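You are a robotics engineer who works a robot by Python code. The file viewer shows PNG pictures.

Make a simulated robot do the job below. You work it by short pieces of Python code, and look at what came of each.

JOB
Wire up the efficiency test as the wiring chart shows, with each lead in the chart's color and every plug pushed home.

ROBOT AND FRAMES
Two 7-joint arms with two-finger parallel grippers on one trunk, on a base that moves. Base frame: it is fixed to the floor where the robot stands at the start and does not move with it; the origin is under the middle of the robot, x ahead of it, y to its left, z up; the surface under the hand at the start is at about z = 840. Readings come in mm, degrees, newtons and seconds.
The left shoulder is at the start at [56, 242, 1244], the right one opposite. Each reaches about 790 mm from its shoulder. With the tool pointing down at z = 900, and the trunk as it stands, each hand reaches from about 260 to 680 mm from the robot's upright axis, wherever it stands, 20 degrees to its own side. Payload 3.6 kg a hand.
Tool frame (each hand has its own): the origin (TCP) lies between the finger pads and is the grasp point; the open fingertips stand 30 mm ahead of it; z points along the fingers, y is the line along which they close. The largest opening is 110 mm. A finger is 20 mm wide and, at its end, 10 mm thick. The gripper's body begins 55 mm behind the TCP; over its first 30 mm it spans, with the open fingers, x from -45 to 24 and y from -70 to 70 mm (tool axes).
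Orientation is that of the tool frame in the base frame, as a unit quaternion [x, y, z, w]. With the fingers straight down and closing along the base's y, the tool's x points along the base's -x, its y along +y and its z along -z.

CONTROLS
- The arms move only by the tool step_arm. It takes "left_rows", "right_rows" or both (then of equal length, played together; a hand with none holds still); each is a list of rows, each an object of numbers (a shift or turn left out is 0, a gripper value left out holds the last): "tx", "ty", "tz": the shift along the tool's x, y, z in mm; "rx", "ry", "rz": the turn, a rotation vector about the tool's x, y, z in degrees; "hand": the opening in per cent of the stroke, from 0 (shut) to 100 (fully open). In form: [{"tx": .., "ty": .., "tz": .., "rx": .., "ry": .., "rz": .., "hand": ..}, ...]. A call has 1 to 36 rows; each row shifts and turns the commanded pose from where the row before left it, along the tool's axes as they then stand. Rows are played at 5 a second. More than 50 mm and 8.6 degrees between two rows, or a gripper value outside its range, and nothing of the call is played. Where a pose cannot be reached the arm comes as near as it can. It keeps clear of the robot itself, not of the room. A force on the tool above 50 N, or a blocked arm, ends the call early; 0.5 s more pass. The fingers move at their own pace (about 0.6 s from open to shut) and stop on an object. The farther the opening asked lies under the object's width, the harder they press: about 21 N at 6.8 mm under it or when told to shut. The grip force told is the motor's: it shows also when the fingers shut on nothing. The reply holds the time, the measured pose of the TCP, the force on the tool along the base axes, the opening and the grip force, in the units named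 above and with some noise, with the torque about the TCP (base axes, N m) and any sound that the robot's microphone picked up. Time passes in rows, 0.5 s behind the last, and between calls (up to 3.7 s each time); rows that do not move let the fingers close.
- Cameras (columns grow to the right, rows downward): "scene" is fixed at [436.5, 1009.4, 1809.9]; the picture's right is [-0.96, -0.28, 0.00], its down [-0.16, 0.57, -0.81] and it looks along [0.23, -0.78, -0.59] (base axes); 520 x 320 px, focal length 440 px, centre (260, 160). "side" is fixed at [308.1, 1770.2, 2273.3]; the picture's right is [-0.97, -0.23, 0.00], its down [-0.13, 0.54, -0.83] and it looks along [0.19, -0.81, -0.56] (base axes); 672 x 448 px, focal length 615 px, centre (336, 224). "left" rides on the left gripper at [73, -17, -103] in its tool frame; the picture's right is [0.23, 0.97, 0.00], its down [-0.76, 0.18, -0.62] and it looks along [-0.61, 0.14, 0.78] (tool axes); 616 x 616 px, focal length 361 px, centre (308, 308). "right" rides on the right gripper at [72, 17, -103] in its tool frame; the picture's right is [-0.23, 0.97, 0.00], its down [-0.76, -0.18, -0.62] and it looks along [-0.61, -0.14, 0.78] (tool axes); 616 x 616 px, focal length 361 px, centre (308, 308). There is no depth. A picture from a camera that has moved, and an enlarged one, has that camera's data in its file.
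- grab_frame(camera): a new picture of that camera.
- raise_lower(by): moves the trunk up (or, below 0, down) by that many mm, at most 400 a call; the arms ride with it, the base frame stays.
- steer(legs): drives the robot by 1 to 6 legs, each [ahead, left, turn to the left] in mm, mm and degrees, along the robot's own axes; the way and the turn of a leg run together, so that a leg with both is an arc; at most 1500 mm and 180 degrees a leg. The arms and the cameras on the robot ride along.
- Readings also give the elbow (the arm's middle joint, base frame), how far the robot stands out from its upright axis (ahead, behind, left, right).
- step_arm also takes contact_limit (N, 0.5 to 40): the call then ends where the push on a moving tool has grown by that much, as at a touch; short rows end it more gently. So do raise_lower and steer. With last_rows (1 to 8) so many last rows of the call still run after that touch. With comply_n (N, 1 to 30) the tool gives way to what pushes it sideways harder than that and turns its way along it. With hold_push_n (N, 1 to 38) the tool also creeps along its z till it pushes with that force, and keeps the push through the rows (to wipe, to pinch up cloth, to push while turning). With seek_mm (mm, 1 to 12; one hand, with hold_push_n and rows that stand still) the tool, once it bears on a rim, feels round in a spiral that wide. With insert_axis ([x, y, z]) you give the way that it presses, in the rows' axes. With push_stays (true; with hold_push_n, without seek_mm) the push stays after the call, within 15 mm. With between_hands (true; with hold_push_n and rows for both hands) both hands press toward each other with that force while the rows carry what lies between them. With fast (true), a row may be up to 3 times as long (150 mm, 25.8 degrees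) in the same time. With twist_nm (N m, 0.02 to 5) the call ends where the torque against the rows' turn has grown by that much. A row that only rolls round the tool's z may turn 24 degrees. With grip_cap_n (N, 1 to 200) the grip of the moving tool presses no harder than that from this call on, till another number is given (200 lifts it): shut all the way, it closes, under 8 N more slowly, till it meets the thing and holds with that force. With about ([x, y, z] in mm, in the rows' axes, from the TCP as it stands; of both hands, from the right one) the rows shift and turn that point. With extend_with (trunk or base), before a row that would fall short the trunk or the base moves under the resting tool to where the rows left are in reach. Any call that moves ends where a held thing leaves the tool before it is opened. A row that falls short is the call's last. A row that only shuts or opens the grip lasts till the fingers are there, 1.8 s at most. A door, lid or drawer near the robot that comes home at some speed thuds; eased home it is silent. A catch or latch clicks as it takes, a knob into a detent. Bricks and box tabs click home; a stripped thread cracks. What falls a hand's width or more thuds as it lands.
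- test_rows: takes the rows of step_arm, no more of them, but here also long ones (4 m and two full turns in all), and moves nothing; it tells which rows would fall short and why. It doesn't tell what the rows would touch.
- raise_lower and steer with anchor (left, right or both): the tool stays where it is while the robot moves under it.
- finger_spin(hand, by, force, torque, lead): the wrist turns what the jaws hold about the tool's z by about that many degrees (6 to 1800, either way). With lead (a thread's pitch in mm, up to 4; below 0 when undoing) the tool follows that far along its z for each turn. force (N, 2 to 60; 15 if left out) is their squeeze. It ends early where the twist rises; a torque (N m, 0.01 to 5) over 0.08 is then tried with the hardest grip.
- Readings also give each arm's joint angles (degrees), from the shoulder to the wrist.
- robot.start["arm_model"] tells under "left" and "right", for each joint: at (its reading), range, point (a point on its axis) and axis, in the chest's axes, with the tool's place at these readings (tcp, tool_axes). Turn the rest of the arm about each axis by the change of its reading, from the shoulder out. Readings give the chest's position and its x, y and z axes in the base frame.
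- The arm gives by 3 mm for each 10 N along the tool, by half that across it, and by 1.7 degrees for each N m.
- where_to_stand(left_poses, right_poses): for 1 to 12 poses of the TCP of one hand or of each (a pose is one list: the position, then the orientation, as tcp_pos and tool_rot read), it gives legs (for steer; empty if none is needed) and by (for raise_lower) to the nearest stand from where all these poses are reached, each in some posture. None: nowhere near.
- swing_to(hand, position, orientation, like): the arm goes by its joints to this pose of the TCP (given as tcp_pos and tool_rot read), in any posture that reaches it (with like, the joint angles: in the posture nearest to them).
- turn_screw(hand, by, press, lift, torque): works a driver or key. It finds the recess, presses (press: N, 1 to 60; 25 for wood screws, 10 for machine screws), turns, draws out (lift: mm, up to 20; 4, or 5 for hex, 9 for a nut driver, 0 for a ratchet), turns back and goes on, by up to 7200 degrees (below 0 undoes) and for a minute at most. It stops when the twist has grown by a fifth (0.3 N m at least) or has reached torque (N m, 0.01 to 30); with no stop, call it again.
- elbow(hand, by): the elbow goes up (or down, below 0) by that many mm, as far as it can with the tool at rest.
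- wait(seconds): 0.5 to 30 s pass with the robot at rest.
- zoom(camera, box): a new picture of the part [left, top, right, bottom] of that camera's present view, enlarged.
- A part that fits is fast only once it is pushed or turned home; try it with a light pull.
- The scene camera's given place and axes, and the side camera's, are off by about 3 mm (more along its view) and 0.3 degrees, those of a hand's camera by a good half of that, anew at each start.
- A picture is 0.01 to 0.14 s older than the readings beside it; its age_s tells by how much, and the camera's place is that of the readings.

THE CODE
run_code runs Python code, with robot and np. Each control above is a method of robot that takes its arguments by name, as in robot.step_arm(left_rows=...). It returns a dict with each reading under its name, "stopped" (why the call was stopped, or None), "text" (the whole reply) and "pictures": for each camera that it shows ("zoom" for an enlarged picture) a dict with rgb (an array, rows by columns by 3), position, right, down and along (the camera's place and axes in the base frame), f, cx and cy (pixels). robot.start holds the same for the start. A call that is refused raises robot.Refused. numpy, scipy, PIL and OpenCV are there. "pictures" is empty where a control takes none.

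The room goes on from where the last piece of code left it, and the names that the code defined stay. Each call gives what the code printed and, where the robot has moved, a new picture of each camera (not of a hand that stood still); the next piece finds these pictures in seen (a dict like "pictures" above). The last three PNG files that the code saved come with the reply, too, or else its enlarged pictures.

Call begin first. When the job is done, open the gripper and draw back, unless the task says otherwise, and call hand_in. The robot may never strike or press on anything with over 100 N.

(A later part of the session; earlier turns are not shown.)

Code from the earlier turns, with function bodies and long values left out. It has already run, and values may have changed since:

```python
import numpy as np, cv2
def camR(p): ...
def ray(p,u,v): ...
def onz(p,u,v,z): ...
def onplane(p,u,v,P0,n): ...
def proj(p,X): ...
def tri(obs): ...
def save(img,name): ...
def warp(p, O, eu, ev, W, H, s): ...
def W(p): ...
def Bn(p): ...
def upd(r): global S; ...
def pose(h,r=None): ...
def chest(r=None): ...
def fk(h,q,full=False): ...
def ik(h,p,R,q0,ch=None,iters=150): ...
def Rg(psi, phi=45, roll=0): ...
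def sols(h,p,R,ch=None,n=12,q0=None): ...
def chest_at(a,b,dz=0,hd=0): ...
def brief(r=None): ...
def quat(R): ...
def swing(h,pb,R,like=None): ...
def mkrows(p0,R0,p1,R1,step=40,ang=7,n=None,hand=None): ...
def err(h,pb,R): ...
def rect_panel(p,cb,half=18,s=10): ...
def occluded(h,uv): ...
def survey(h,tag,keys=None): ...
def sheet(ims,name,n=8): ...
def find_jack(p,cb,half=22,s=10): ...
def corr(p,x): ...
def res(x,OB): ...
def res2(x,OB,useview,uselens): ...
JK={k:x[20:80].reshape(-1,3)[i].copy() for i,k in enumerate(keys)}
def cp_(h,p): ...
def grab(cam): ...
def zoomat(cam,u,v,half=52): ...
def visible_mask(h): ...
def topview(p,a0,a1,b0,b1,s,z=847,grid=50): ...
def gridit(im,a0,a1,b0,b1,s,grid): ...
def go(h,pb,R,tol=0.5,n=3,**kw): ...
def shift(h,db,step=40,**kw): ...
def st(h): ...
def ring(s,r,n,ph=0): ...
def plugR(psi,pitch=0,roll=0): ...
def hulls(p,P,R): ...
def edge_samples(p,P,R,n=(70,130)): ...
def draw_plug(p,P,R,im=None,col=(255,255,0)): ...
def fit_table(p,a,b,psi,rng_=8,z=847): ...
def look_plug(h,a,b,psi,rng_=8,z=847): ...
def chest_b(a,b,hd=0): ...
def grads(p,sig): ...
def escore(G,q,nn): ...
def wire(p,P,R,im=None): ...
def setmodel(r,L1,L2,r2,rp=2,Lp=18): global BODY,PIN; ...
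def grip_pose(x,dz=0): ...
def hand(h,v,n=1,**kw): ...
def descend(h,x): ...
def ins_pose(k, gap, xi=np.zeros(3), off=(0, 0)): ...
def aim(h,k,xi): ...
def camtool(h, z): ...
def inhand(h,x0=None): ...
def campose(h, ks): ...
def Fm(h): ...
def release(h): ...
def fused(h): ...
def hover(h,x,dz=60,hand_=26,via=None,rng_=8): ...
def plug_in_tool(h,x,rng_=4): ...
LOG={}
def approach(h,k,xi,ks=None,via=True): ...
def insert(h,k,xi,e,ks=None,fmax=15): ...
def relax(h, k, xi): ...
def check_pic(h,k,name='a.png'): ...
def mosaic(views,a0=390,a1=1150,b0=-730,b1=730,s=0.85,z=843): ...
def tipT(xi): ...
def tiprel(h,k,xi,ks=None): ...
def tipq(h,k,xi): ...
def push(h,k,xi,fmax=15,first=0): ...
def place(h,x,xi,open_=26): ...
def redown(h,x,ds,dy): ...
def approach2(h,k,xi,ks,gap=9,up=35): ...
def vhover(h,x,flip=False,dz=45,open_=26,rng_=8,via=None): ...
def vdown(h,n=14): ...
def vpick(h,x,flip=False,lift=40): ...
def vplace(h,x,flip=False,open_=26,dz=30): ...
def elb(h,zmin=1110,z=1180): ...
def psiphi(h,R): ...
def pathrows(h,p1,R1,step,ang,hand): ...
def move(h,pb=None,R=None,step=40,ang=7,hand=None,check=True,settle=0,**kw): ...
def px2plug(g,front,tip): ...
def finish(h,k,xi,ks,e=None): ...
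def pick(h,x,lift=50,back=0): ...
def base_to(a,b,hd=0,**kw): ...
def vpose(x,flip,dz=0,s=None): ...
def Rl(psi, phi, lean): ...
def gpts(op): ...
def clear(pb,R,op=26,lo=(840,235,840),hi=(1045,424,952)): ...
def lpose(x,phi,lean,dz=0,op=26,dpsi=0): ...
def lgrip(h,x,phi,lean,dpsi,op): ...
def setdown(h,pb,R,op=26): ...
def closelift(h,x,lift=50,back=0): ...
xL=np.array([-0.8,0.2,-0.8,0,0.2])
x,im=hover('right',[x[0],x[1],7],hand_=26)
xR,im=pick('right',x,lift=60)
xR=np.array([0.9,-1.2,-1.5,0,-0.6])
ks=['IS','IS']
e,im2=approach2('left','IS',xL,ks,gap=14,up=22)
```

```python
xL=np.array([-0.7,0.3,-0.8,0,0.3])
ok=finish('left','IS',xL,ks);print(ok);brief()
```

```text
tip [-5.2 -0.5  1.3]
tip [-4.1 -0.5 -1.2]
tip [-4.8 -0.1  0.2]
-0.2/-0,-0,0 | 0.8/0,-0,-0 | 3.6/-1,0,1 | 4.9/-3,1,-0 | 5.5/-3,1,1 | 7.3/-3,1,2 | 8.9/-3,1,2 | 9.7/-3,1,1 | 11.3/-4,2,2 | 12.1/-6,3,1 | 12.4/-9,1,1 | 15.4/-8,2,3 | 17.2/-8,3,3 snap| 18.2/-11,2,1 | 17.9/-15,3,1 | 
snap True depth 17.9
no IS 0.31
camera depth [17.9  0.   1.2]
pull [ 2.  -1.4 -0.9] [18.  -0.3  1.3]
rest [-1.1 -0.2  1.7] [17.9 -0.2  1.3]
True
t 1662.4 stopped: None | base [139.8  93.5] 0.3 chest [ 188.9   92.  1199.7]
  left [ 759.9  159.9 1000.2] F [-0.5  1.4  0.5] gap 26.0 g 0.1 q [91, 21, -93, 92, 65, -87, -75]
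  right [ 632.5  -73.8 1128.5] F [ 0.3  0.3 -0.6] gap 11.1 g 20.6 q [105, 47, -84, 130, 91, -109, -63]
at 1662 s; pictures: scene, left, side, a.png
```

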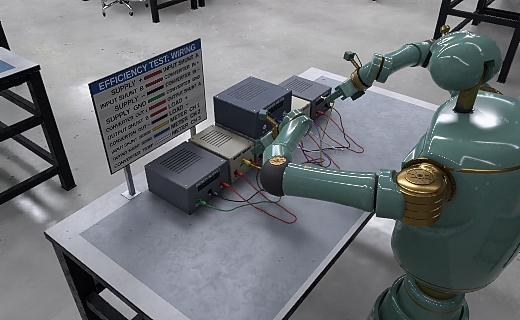

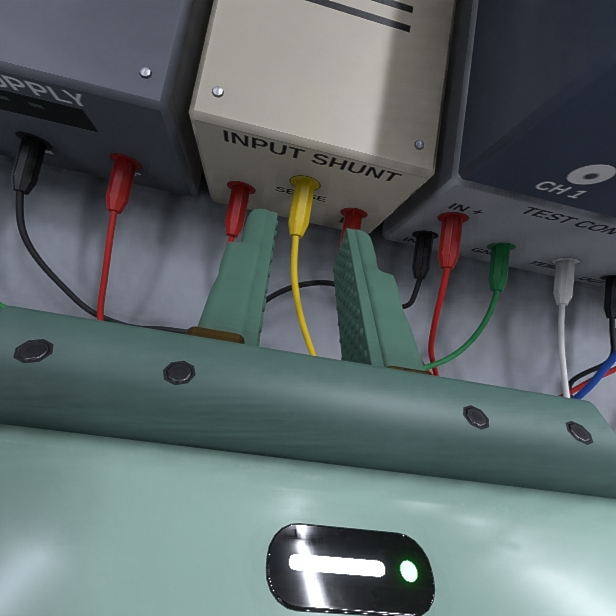

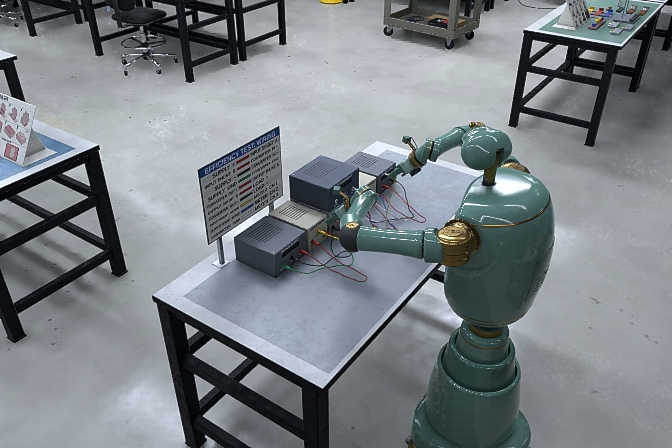

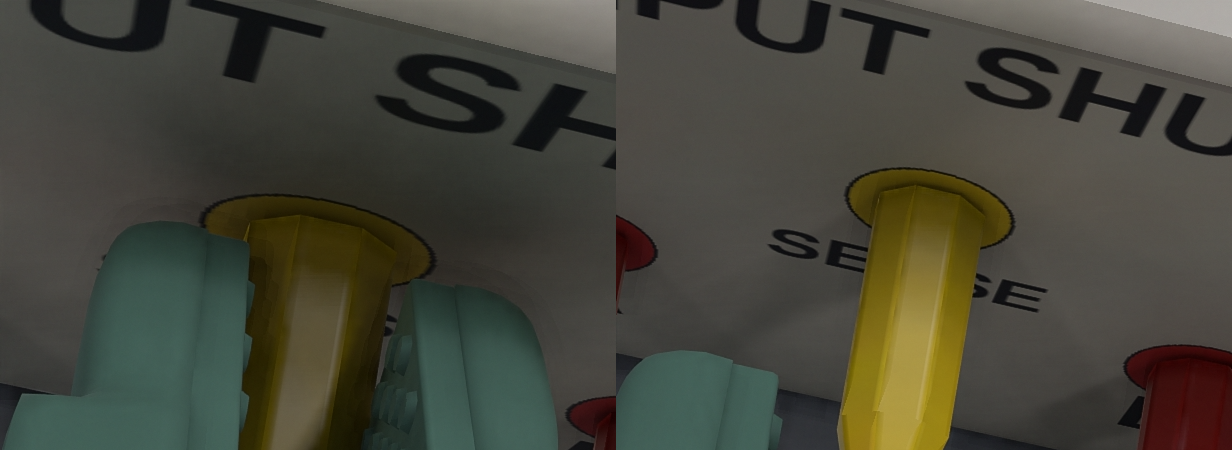

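```python
move('left',[700,220,1060],Rg(0,47));move('left',[640,340,1100],Rg(0,52),hand=100)
r=move('right',[660,30,1090],Rg(0),step=15,contact_limit=4)
if not r['stopped']: r=move('right',[720,33,1035],Rg(0),step=15,contact_limit=4,settle=1)
ks=['CH1','CH1']
if not r['stopped']:
    e,im2=approach2('right','CH1',xR,ks,gap=14,up=10);save(im2,'a.png')
brief()
```

```text
above [-24.4   0.9  16.6]
inhand [ 1.4 -1.2 -1.5  0.  -0.1] 0.27
tip [-15.1   1.1   1.4] F [ 0.2 -0.  -0.1]
t 1676.9 stopped: None | base [139.8  93.5] 0.3 chest [ 189.2   92.2 1199.7]
  left [ 640.3  339.3 1099.4] F [-0.5  0.2  0.6] gap 110.1 g 0.1 q [103, 60, -86, 127, 92, -96, -83]
  right [ 771.8   34.4 1005.7] F [-0.6 -0.2  0.6] gap 11.1 g 20.9 q [90, 20, -90, 89, 65, -88, -76]
at 1677 s; pictures: scene, right, left, side, a.png
```

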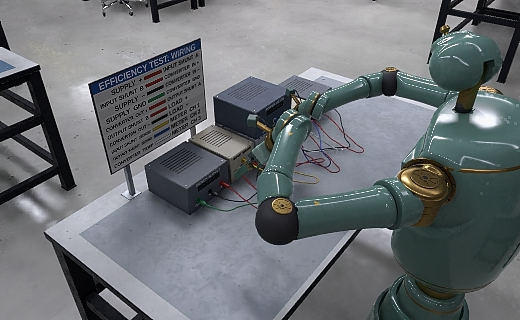

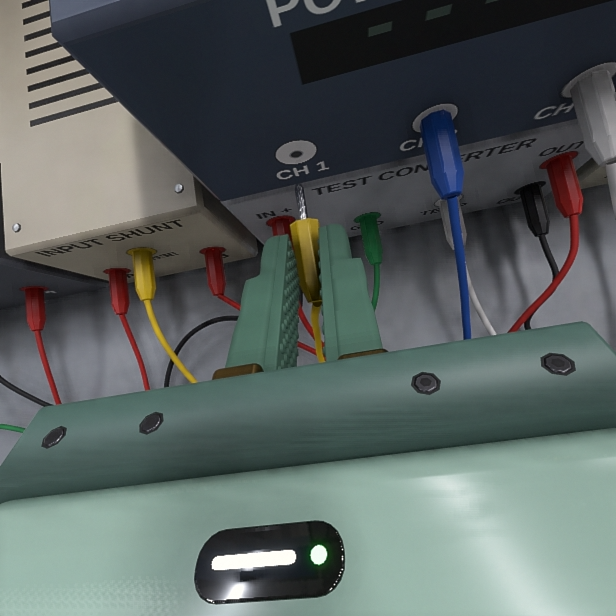

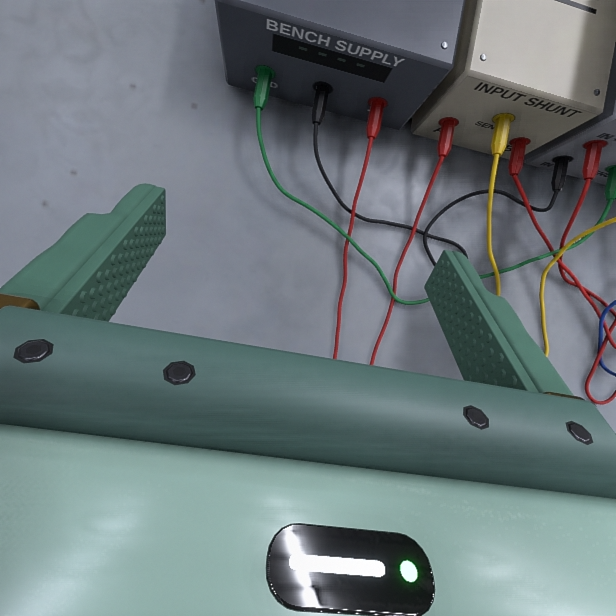

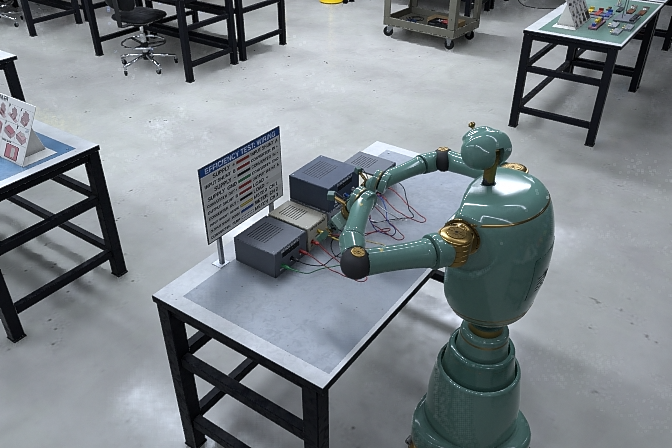

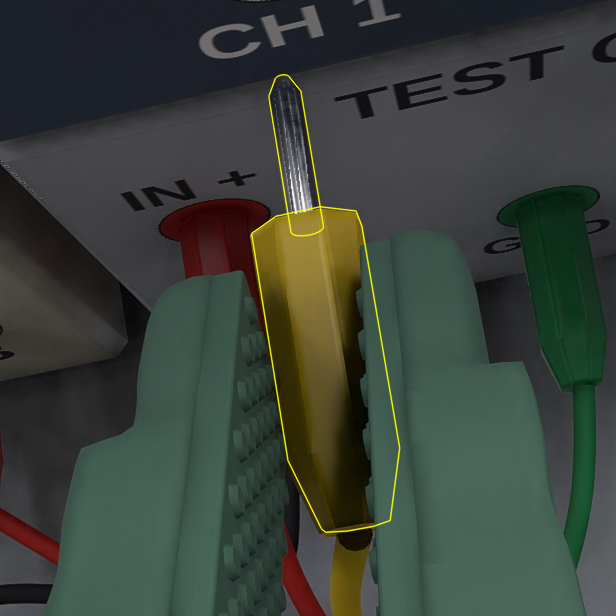

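```python
xR=np.array([1.3,-1.2,-1.5,0,-0.2])
ok=finish('right','CH1',xR,ks);print(ok);brief();print(LOG)
```

```text
tip [-5.2  0.6 -0.3]
tip [-5.2  0.4 -0.3]
tip [-4.9 -0.1 -0.7]
-1.9/-0,-0,-0 | 0.3/0,-0,0 | 1.8/-0,0,-0 | 4.3/-2,1,-1 | 4.4/-2,0,-1 | 6.4/-3,1,-2 | 6.6/-2,1,-1 | 9.3/-3,0,-0 | 10.6/-3,1,0 | 11.9/-4,0,-1 | 12.6/-7,-1,-0 | 12.6/-10,-1,-1 | 15.5/-8,-0,-3 | 17.7/-8,0,0 snap| 17.3/-12,-1,-2 | 17.3/-16,-1,-1 | 
snap True depth 17.3
no CH1 0.21
camera depth [17.3 -0.9 -0.1]
pull [2.5 0.8 1.9] [17.5 -1.7 -0.4]
rest [-1.   0.1  1.6] [17.5 -1.5 -0.3]
True
t 1710.3 stopped: None | base [139.8  93.5] 0.3 chest [ 189.3   93.1 1200. ]
  left [ 640.3  338.4 1099.3] F [-0.4  0.2 -0.8] gap 110.1 g 0.0 q [103, 60, -86, 127, 92, -97, -83]
  right [ 758.1   33.4 1073.7] F [ 0.8 -0.2  0. ] gap 26.2 g 0.1 q [97, 21, -87, 94, 75, -97, -75]
{'IN-': (True, 17.4, array([-15.2,   2.5,   1.8])), 'OA': (True, 15.4, array([-15.8,  -0.8,  -0.1])), 'IN+': (True, 17.0, array([-16.8,   4.3,   0.5])), 'IB': (True, 19.3, array([-15.2,   0.5,  -1.6])), 'S+': (True, 17.8, array([-16.9,   4.5,   3.9])), 'IA': (True, 17.6, array([-17.4,   3.9,   1.3])), 'CG': (True, 17.4, array([-15.9,   0. ,   2.1])), 'SG': (True, 18.3, array([-17.7,   0.9,   0.5])), 'OUT-': (True, 17.8, array([-15.3,  -0. ,   1.4])), 'L-': (True, 16.6, array([-18.8,  -1.2,   2.2])), 'OB': (True, 18.3, array([-18. ,  -0.8,  -1.1])), 'L+': (True, 17.2, array([-15.8,  -4. ,   2. ])), 'OUT+': (True, 17.3, array([-17. ,  -1.5,   1.7])), 'CT': (True, 18.2, array([-20. ,   0.8,   1.7])), 'OS': (True, 17.0, array([-18.5,   2.7,   2.5])), 'CH3': (True, 17.6, array([-15.6,  -3.9,  -1.1])), 'CH2': (True, 16.7, array([-15.2,   1.2,   1.8])), 'IS': (True, 17.9, array([-15. ,   3.5,   1.2])), 'CH1': (True, 17.3, array([-16.5,  -0.7,  -0.7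]))}
at 1710 s; pictures: scene, right, side, a.png
```

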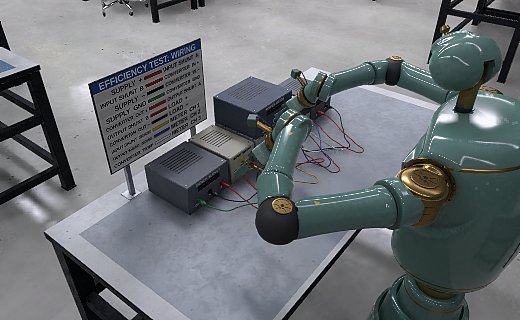

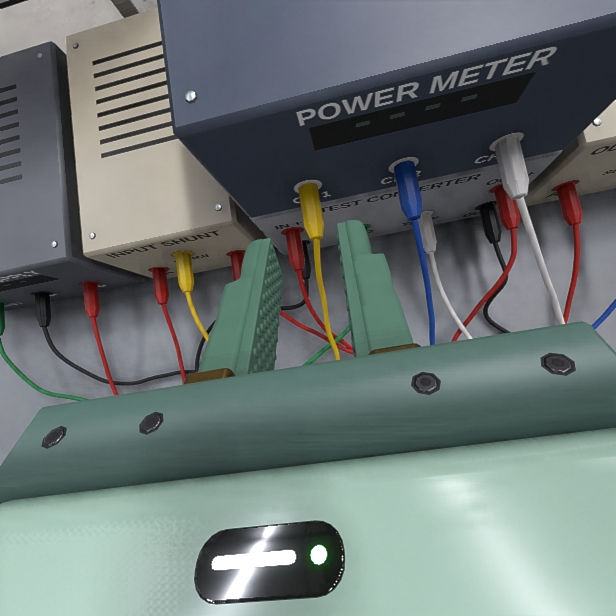

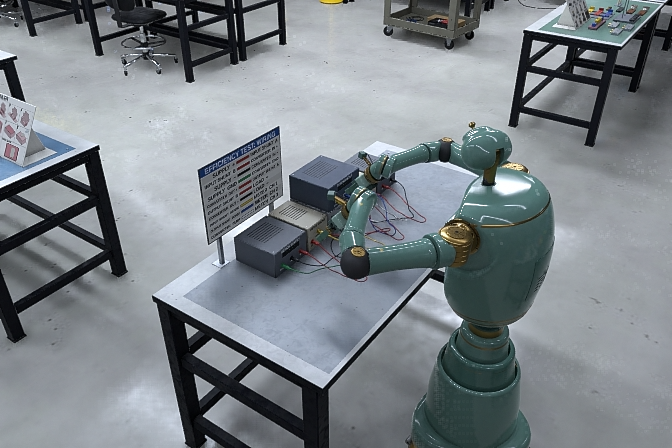

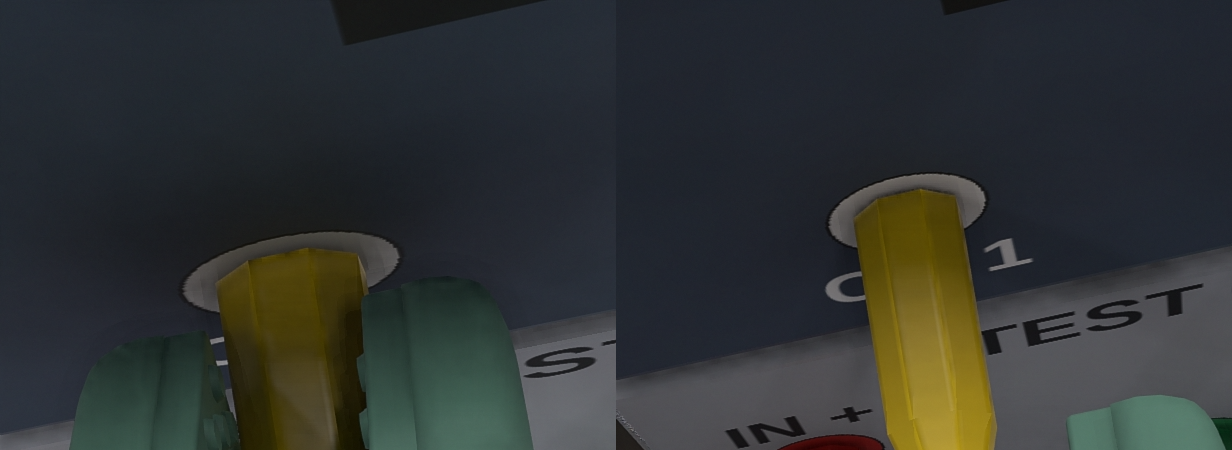

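```python
move('right',[700,33,1120],Rg(0,47));move('right',[650,-150,1120],Rg(0,50),hand=100)
def tiles(h,keys):
    out=[]
    for k in keys:
        g=grab(h);c=W(JK[k]-[10,0,0]);uv=proj(g,c);d=np.linalg.norm(c-g['position'])
        z=zoomat(h,*uv,52);u,v=proj(z,c);r=int(z['f']*26/d)
        im=cv2.getRectSubPix(np.ascontiguousarray(z['rgb']),(2*r,2*r),(float(u),float(v)));im=cv2.resize(im,(300,300),interpolation=cv2.INTER_CUBIC)
        im=(255*(im/255.)**0.7).astype(np.uint8);cv2.putText(im,k,(5,22),0,.7,(255,255,0),2);out.append(im)
    return out
move('left',[725,320,1050],Rg(0,50),settle=1);T=tiles('left',['SG','S-','S+'])
move('left',[725,140,1060],Rg(0,50),settle=1);T+=tiles('left',['IA','IS','IB','IN+','IN-'])
save(np.vstack([np.hstack(T[:4]),np.hstack(T[4:])]),'a.png')
z=zoomat('scene',150,112,72);save(z['rgb'],'b.png');brief()
```

```text
t 1715.6 stopped: None | base [139.8  93.5] 0.3 chest [ 187.6   92.6 1201.7]
  left [ 723.4  139.4 1063.2] F [ 0.1 -0.4  0. ] gap 110.1 g 0.2 q [99, 20, -90, 97, 82, -99, -70]
  right [ 648.3 -148.2 1117.6] F [-0.1 -0.1 -0.7] gap 109.9 g 0.0 q [100, 59, -80, 126, 92, -100, -82]
at 1716 s; pictures: scene, right, left, side, a.png, b.png
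```

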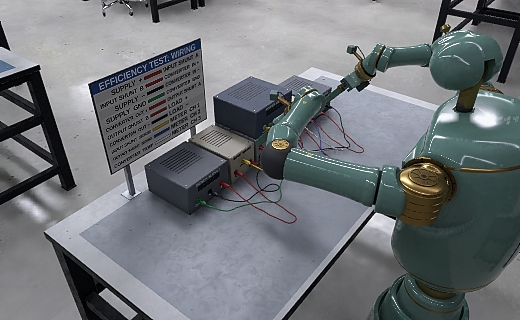

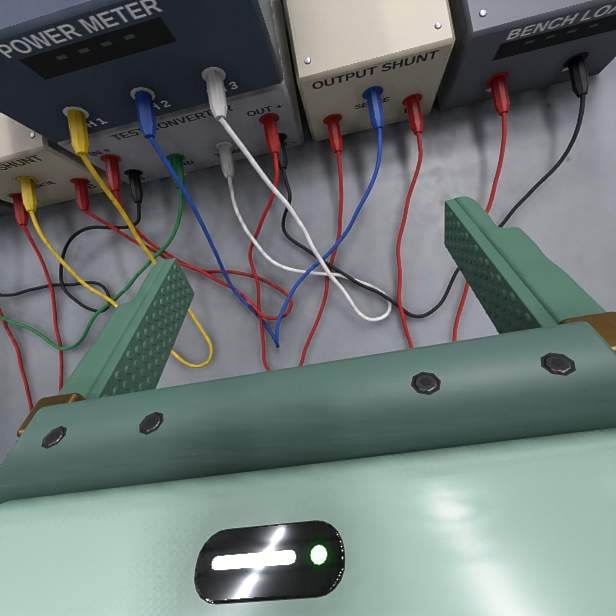

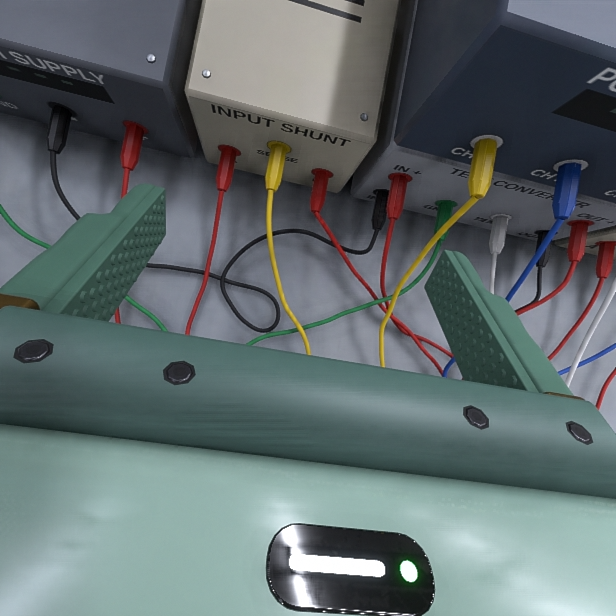

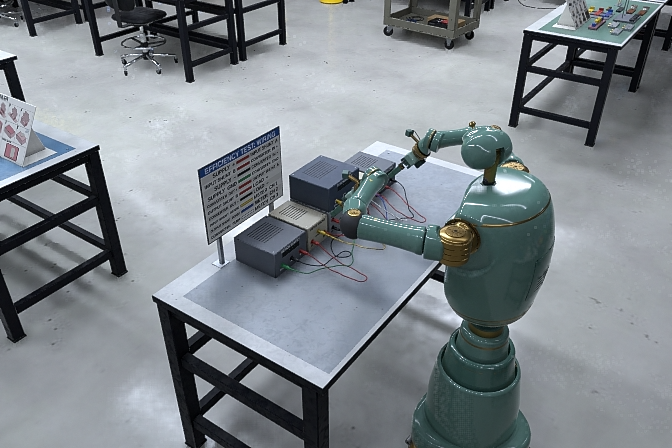

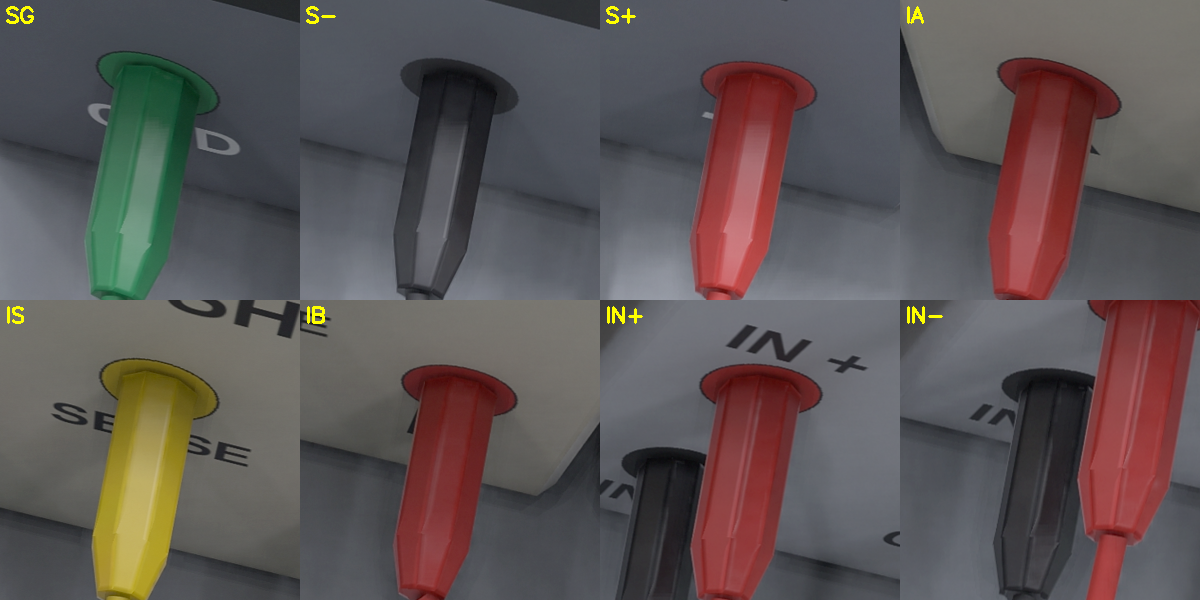

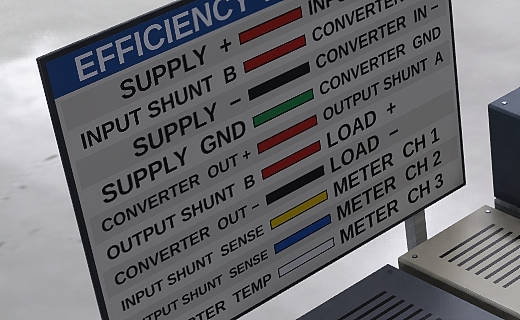

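```python
move('left',[640,300,1110],Rg(0,52))
move('right',[725,-10,1095],Rg(0,50),settle=1);T=tiles('right',['CH1','CH2','CH3','CG','CT'])
move('right',[725,-170,1075],Rg(0,50),settle=1);T+=tiles('right',['OUT+','OUT-'])
move('right',[725,-210,1050],Rg(0,50),settle=1);T+=tiles('right',['OA','OS','OB'])
move('right',[715,-350,1050],Rg(0,50),settle=1);T+=tiles('right',['L+','L-'])
save(np.vstack([np.hstack(T[:4]),np.hstack(T[4:8]),np.hstack(T[8:])]),'a.png')
z=robot.zoom(camera='side',box=[170,120,350,245])['pictures']['zoom'];z2=robot.zoom(camera='scene',box=[80,35,220,180])['pictures']['zoom']
save(z['rgb'],'b.png');save(cv2.resize(z2['rgb'],None,fx=2,fy=2,interpolation=cv2.INTER_CUBIC),'c.png');brief()
```

```text
t 1723.1 stopped: None | base [139.8  93.5] 0.3 chest [ 186.8   92.5 1200.2]
  left [ 639.4  298.8 1111.1] F [-0.2 -0.1  0.3] gap 110.1 g 0.1 q [105, 53, -85, 126, 95, -102, -75]
  right [ 714.8 -348.8 1046.9] F [ 0.7  0.9 -0.3] gap 109.9 g 0.0 q [85, 75, -76, 99, 86, -66, -132]
at 1723 s; pictures: scene, right, left, side, a.png, b.png, c.png
```

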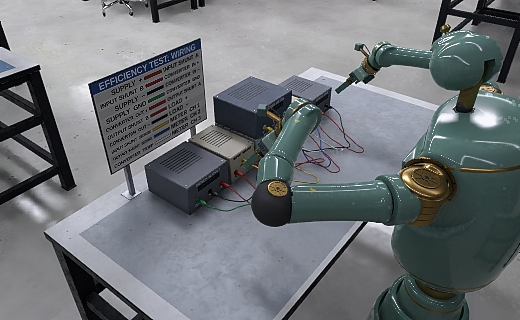

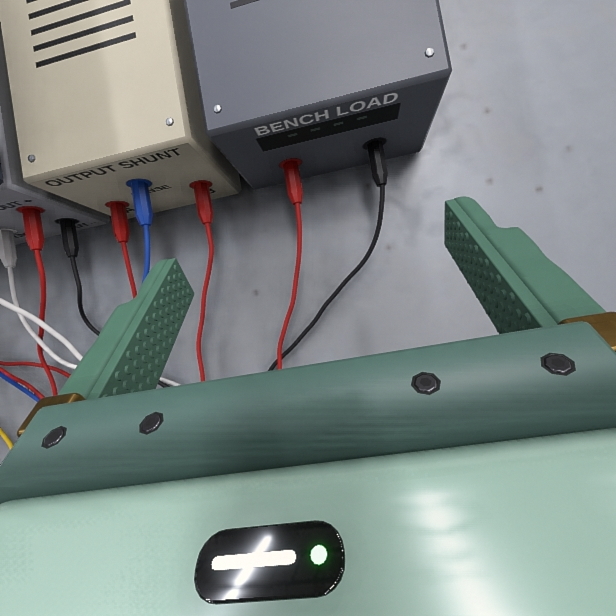

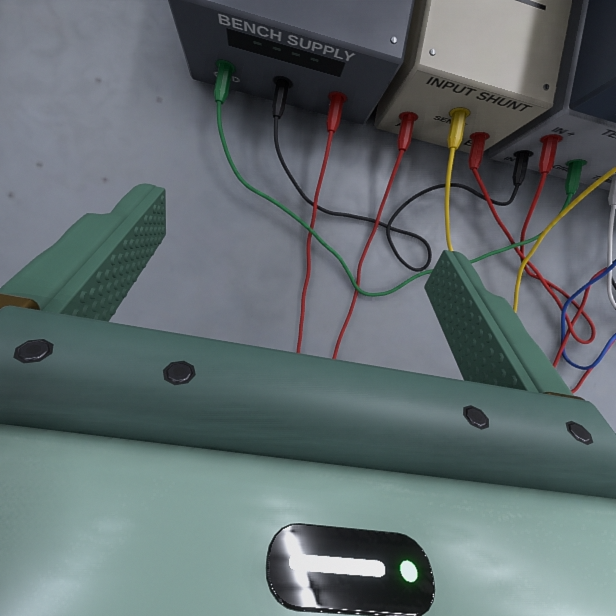

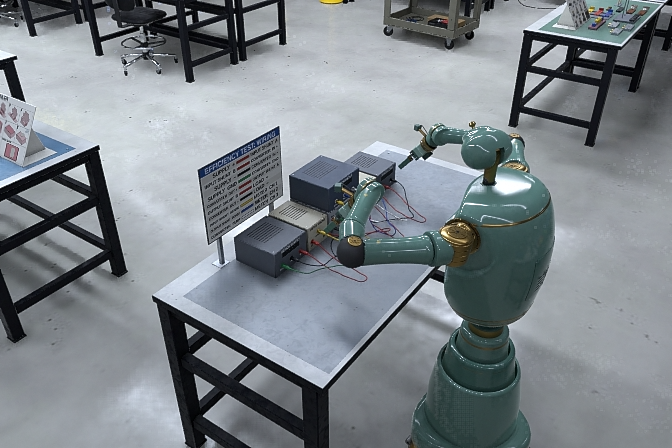

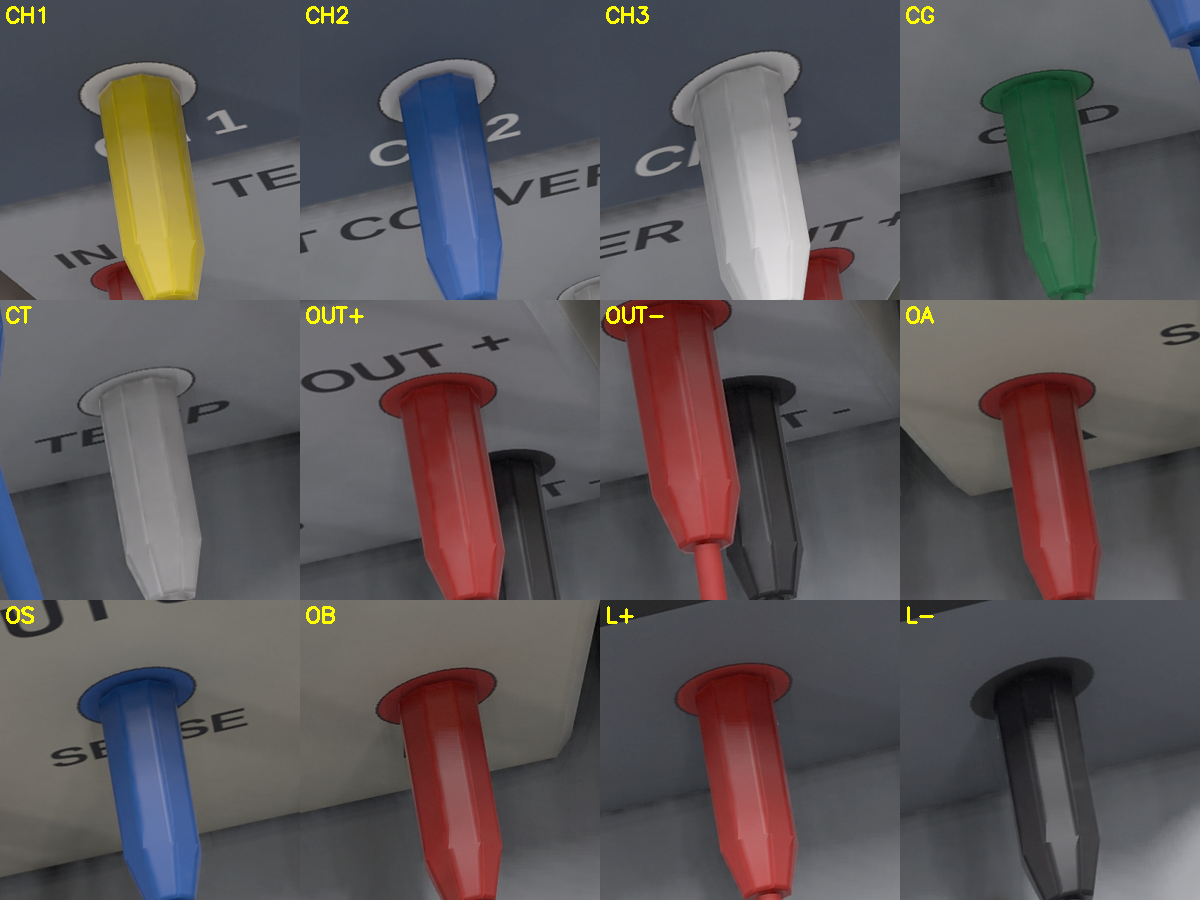

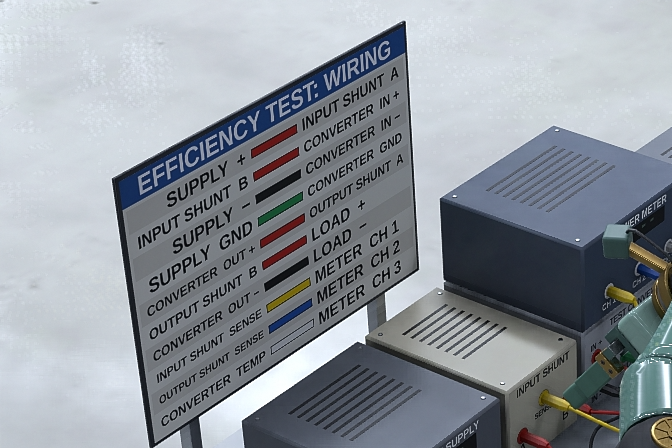

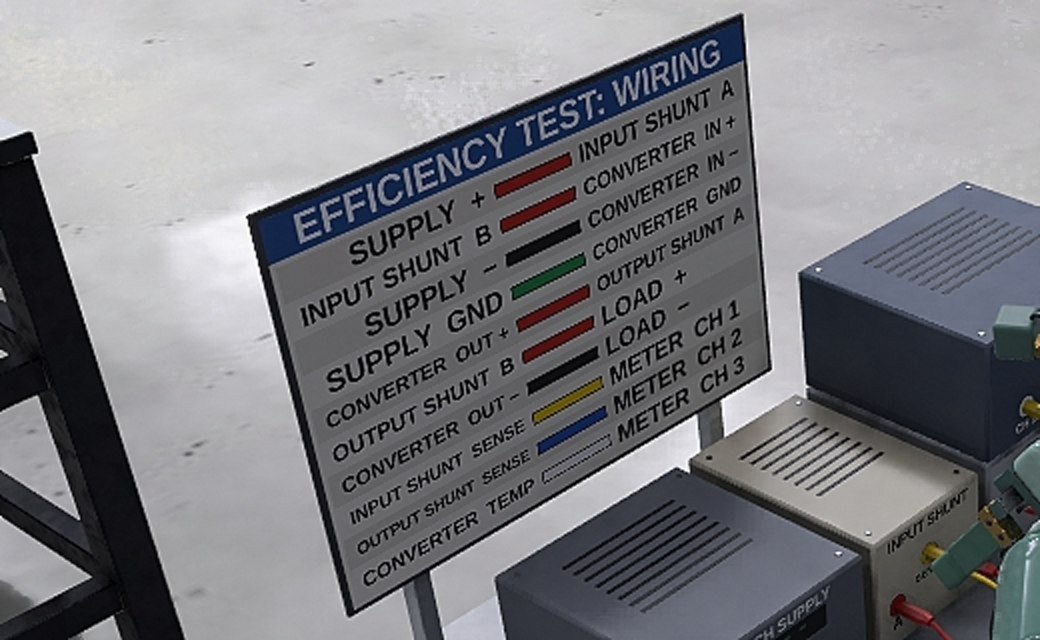

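```python
move('right',[620,-200,1130],Rg(0,55));move('right',[590,-130,1130],Rg(0,62),settle=1)
move('left',[590,230,1130],Rg(0,62),settle=1)
gl=grab('left');gr=grab('right')
save(mosaic([('left',gl),('right',gr)],480,900,-450,450,1.4),'a.png')
z=zoomat('right',*proj(gr,W([660,-50,850])),95);save(z['rgb'],'b.png');brief()
```

```text
t 1726.9 stopped: None | base [139.8  93.5] 0.3 chest [ 188.9   93.3 1201.3]
  left [ 591.6  230.6 1130.3] F [ 0.  -0.1  0.1] gap 110.1 g 0.1 q [115, 40, -88, 125, 116, -110, -60]
  right [ 589.9 -128.2 1133. ] F [ 0.1 -0.3  0.2] gap 109.9 g 0.0 q [108, 57, -80, 130, 116, -113, -71]
at 1727 s; pictures: scene, right, left, side, a.png, b.png
```

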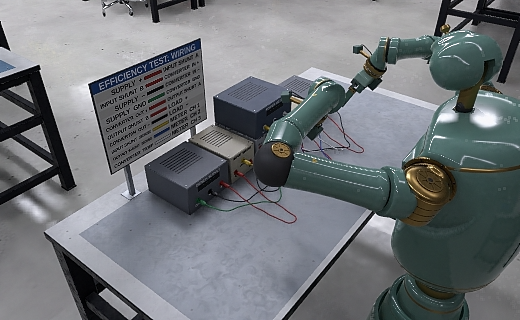

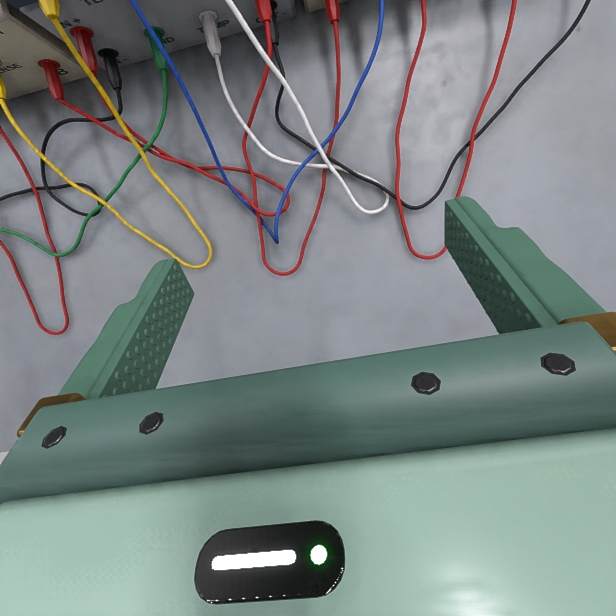

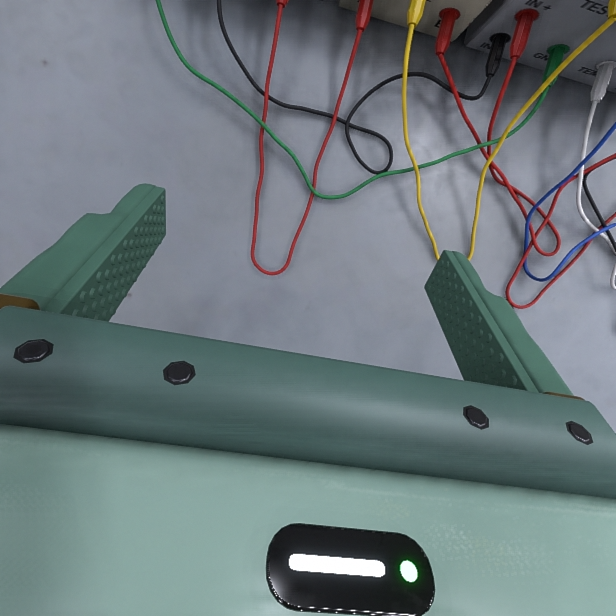

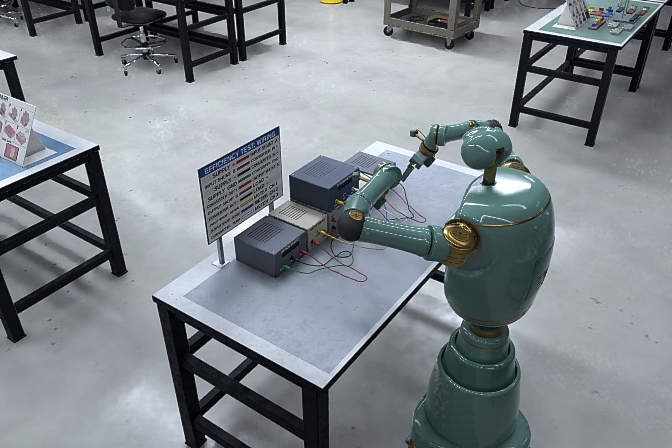

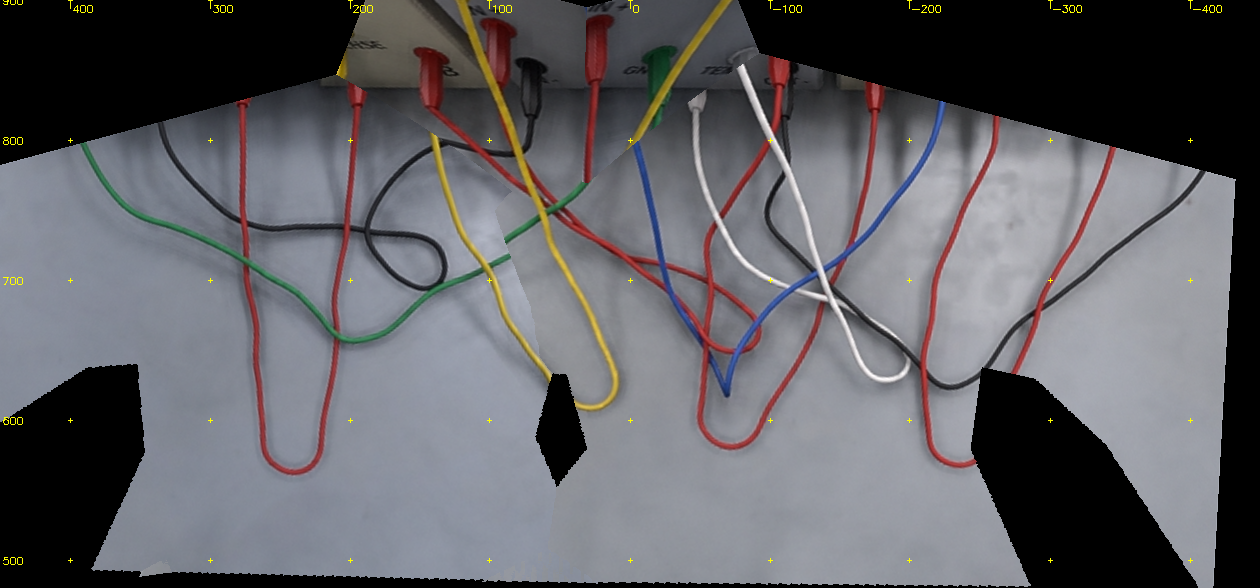

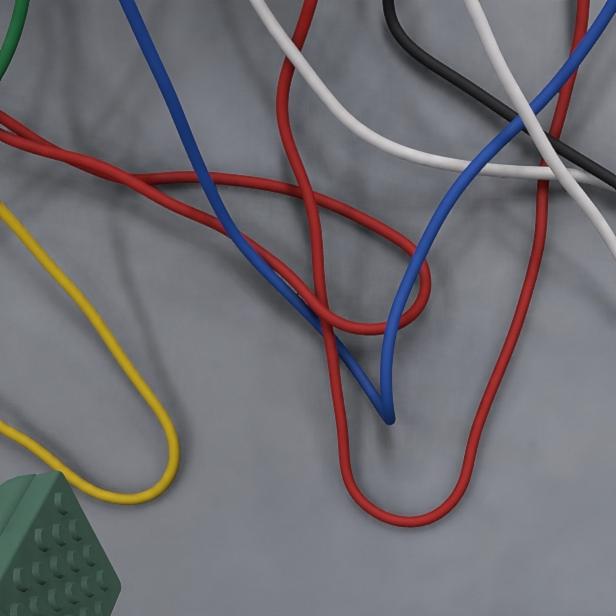

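```python
base_to(0,30)
upd(robot.wait(seconds=2.0));brief()
z=robot.zoom(camera='scene',box=[135,70,375,235])['pictures']['zoom'];save(cv2.resize(z['rgb'],None,fx=2,fy=2,interpolation=cv2.INTER_CUBIC),'a.png')
```

```text
base [ 3.1 29.3] None
t 1730.7 stopped: None | base [ 3.5 29.5] -0.1 chest [  50.3   30.4 1203.1]
  left [ 455.1  163.7 1129.8] F [0.5 0.6 0.1] gap 110.1 g 0.1 q [115, 40, -88, 125, 116, -110, -60]
  right [ 452.3 -195.9 1132.6] F [-0.1  0.4  0.6] gap 109.9 g 0.1 q [108, 57, -80, 130, 116, -113, -71]
at 1731 s; pictures: scene, right, left, side, a.png
```

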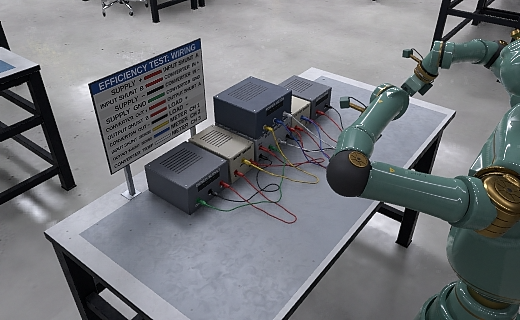

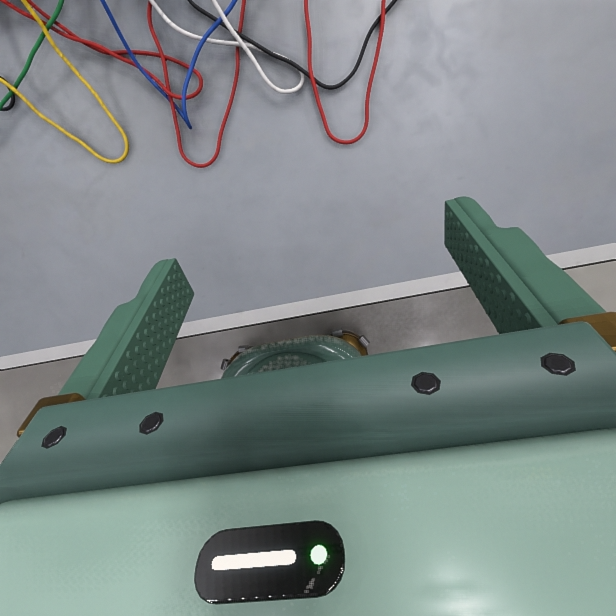

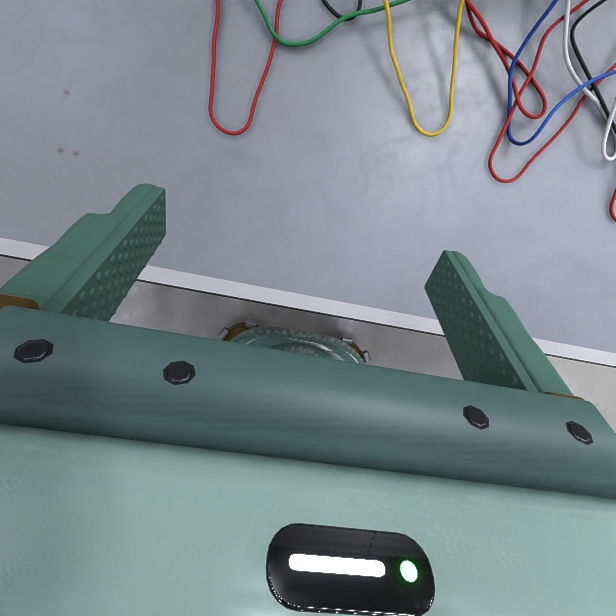

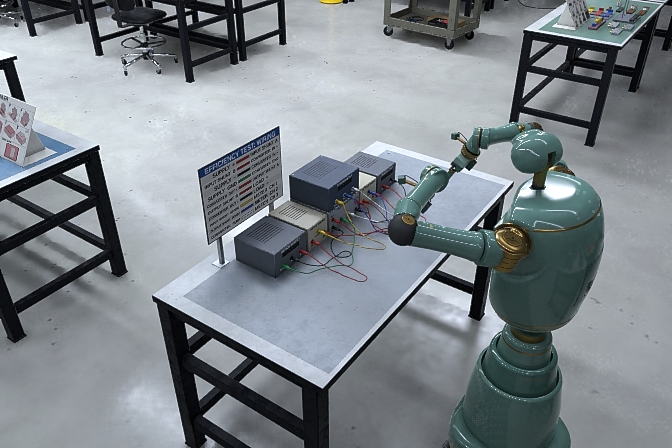

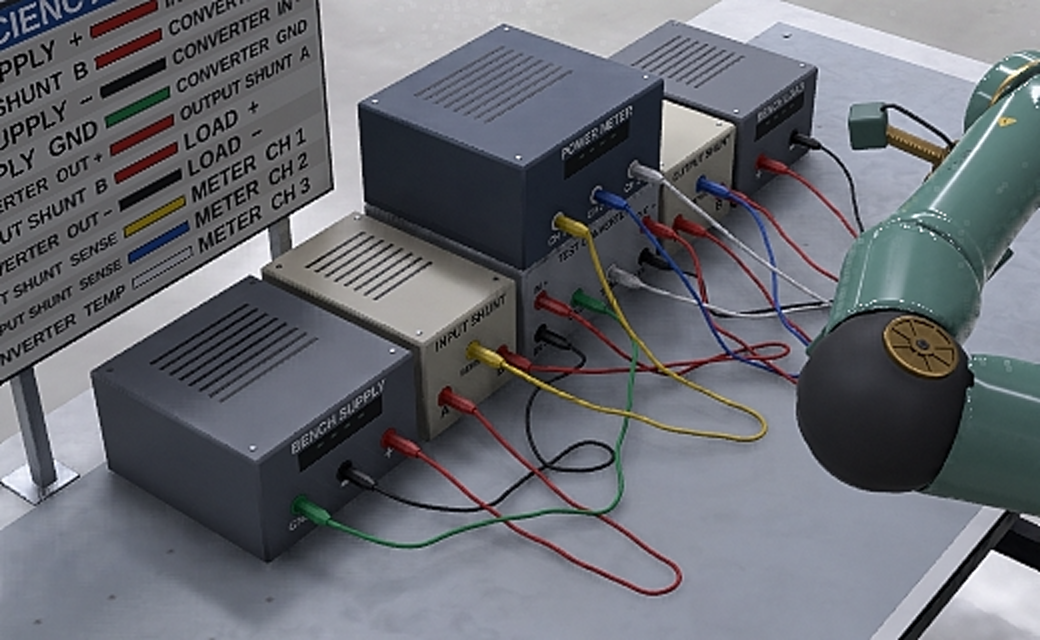

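Request:
hand_in()

```text
Handed in.
```

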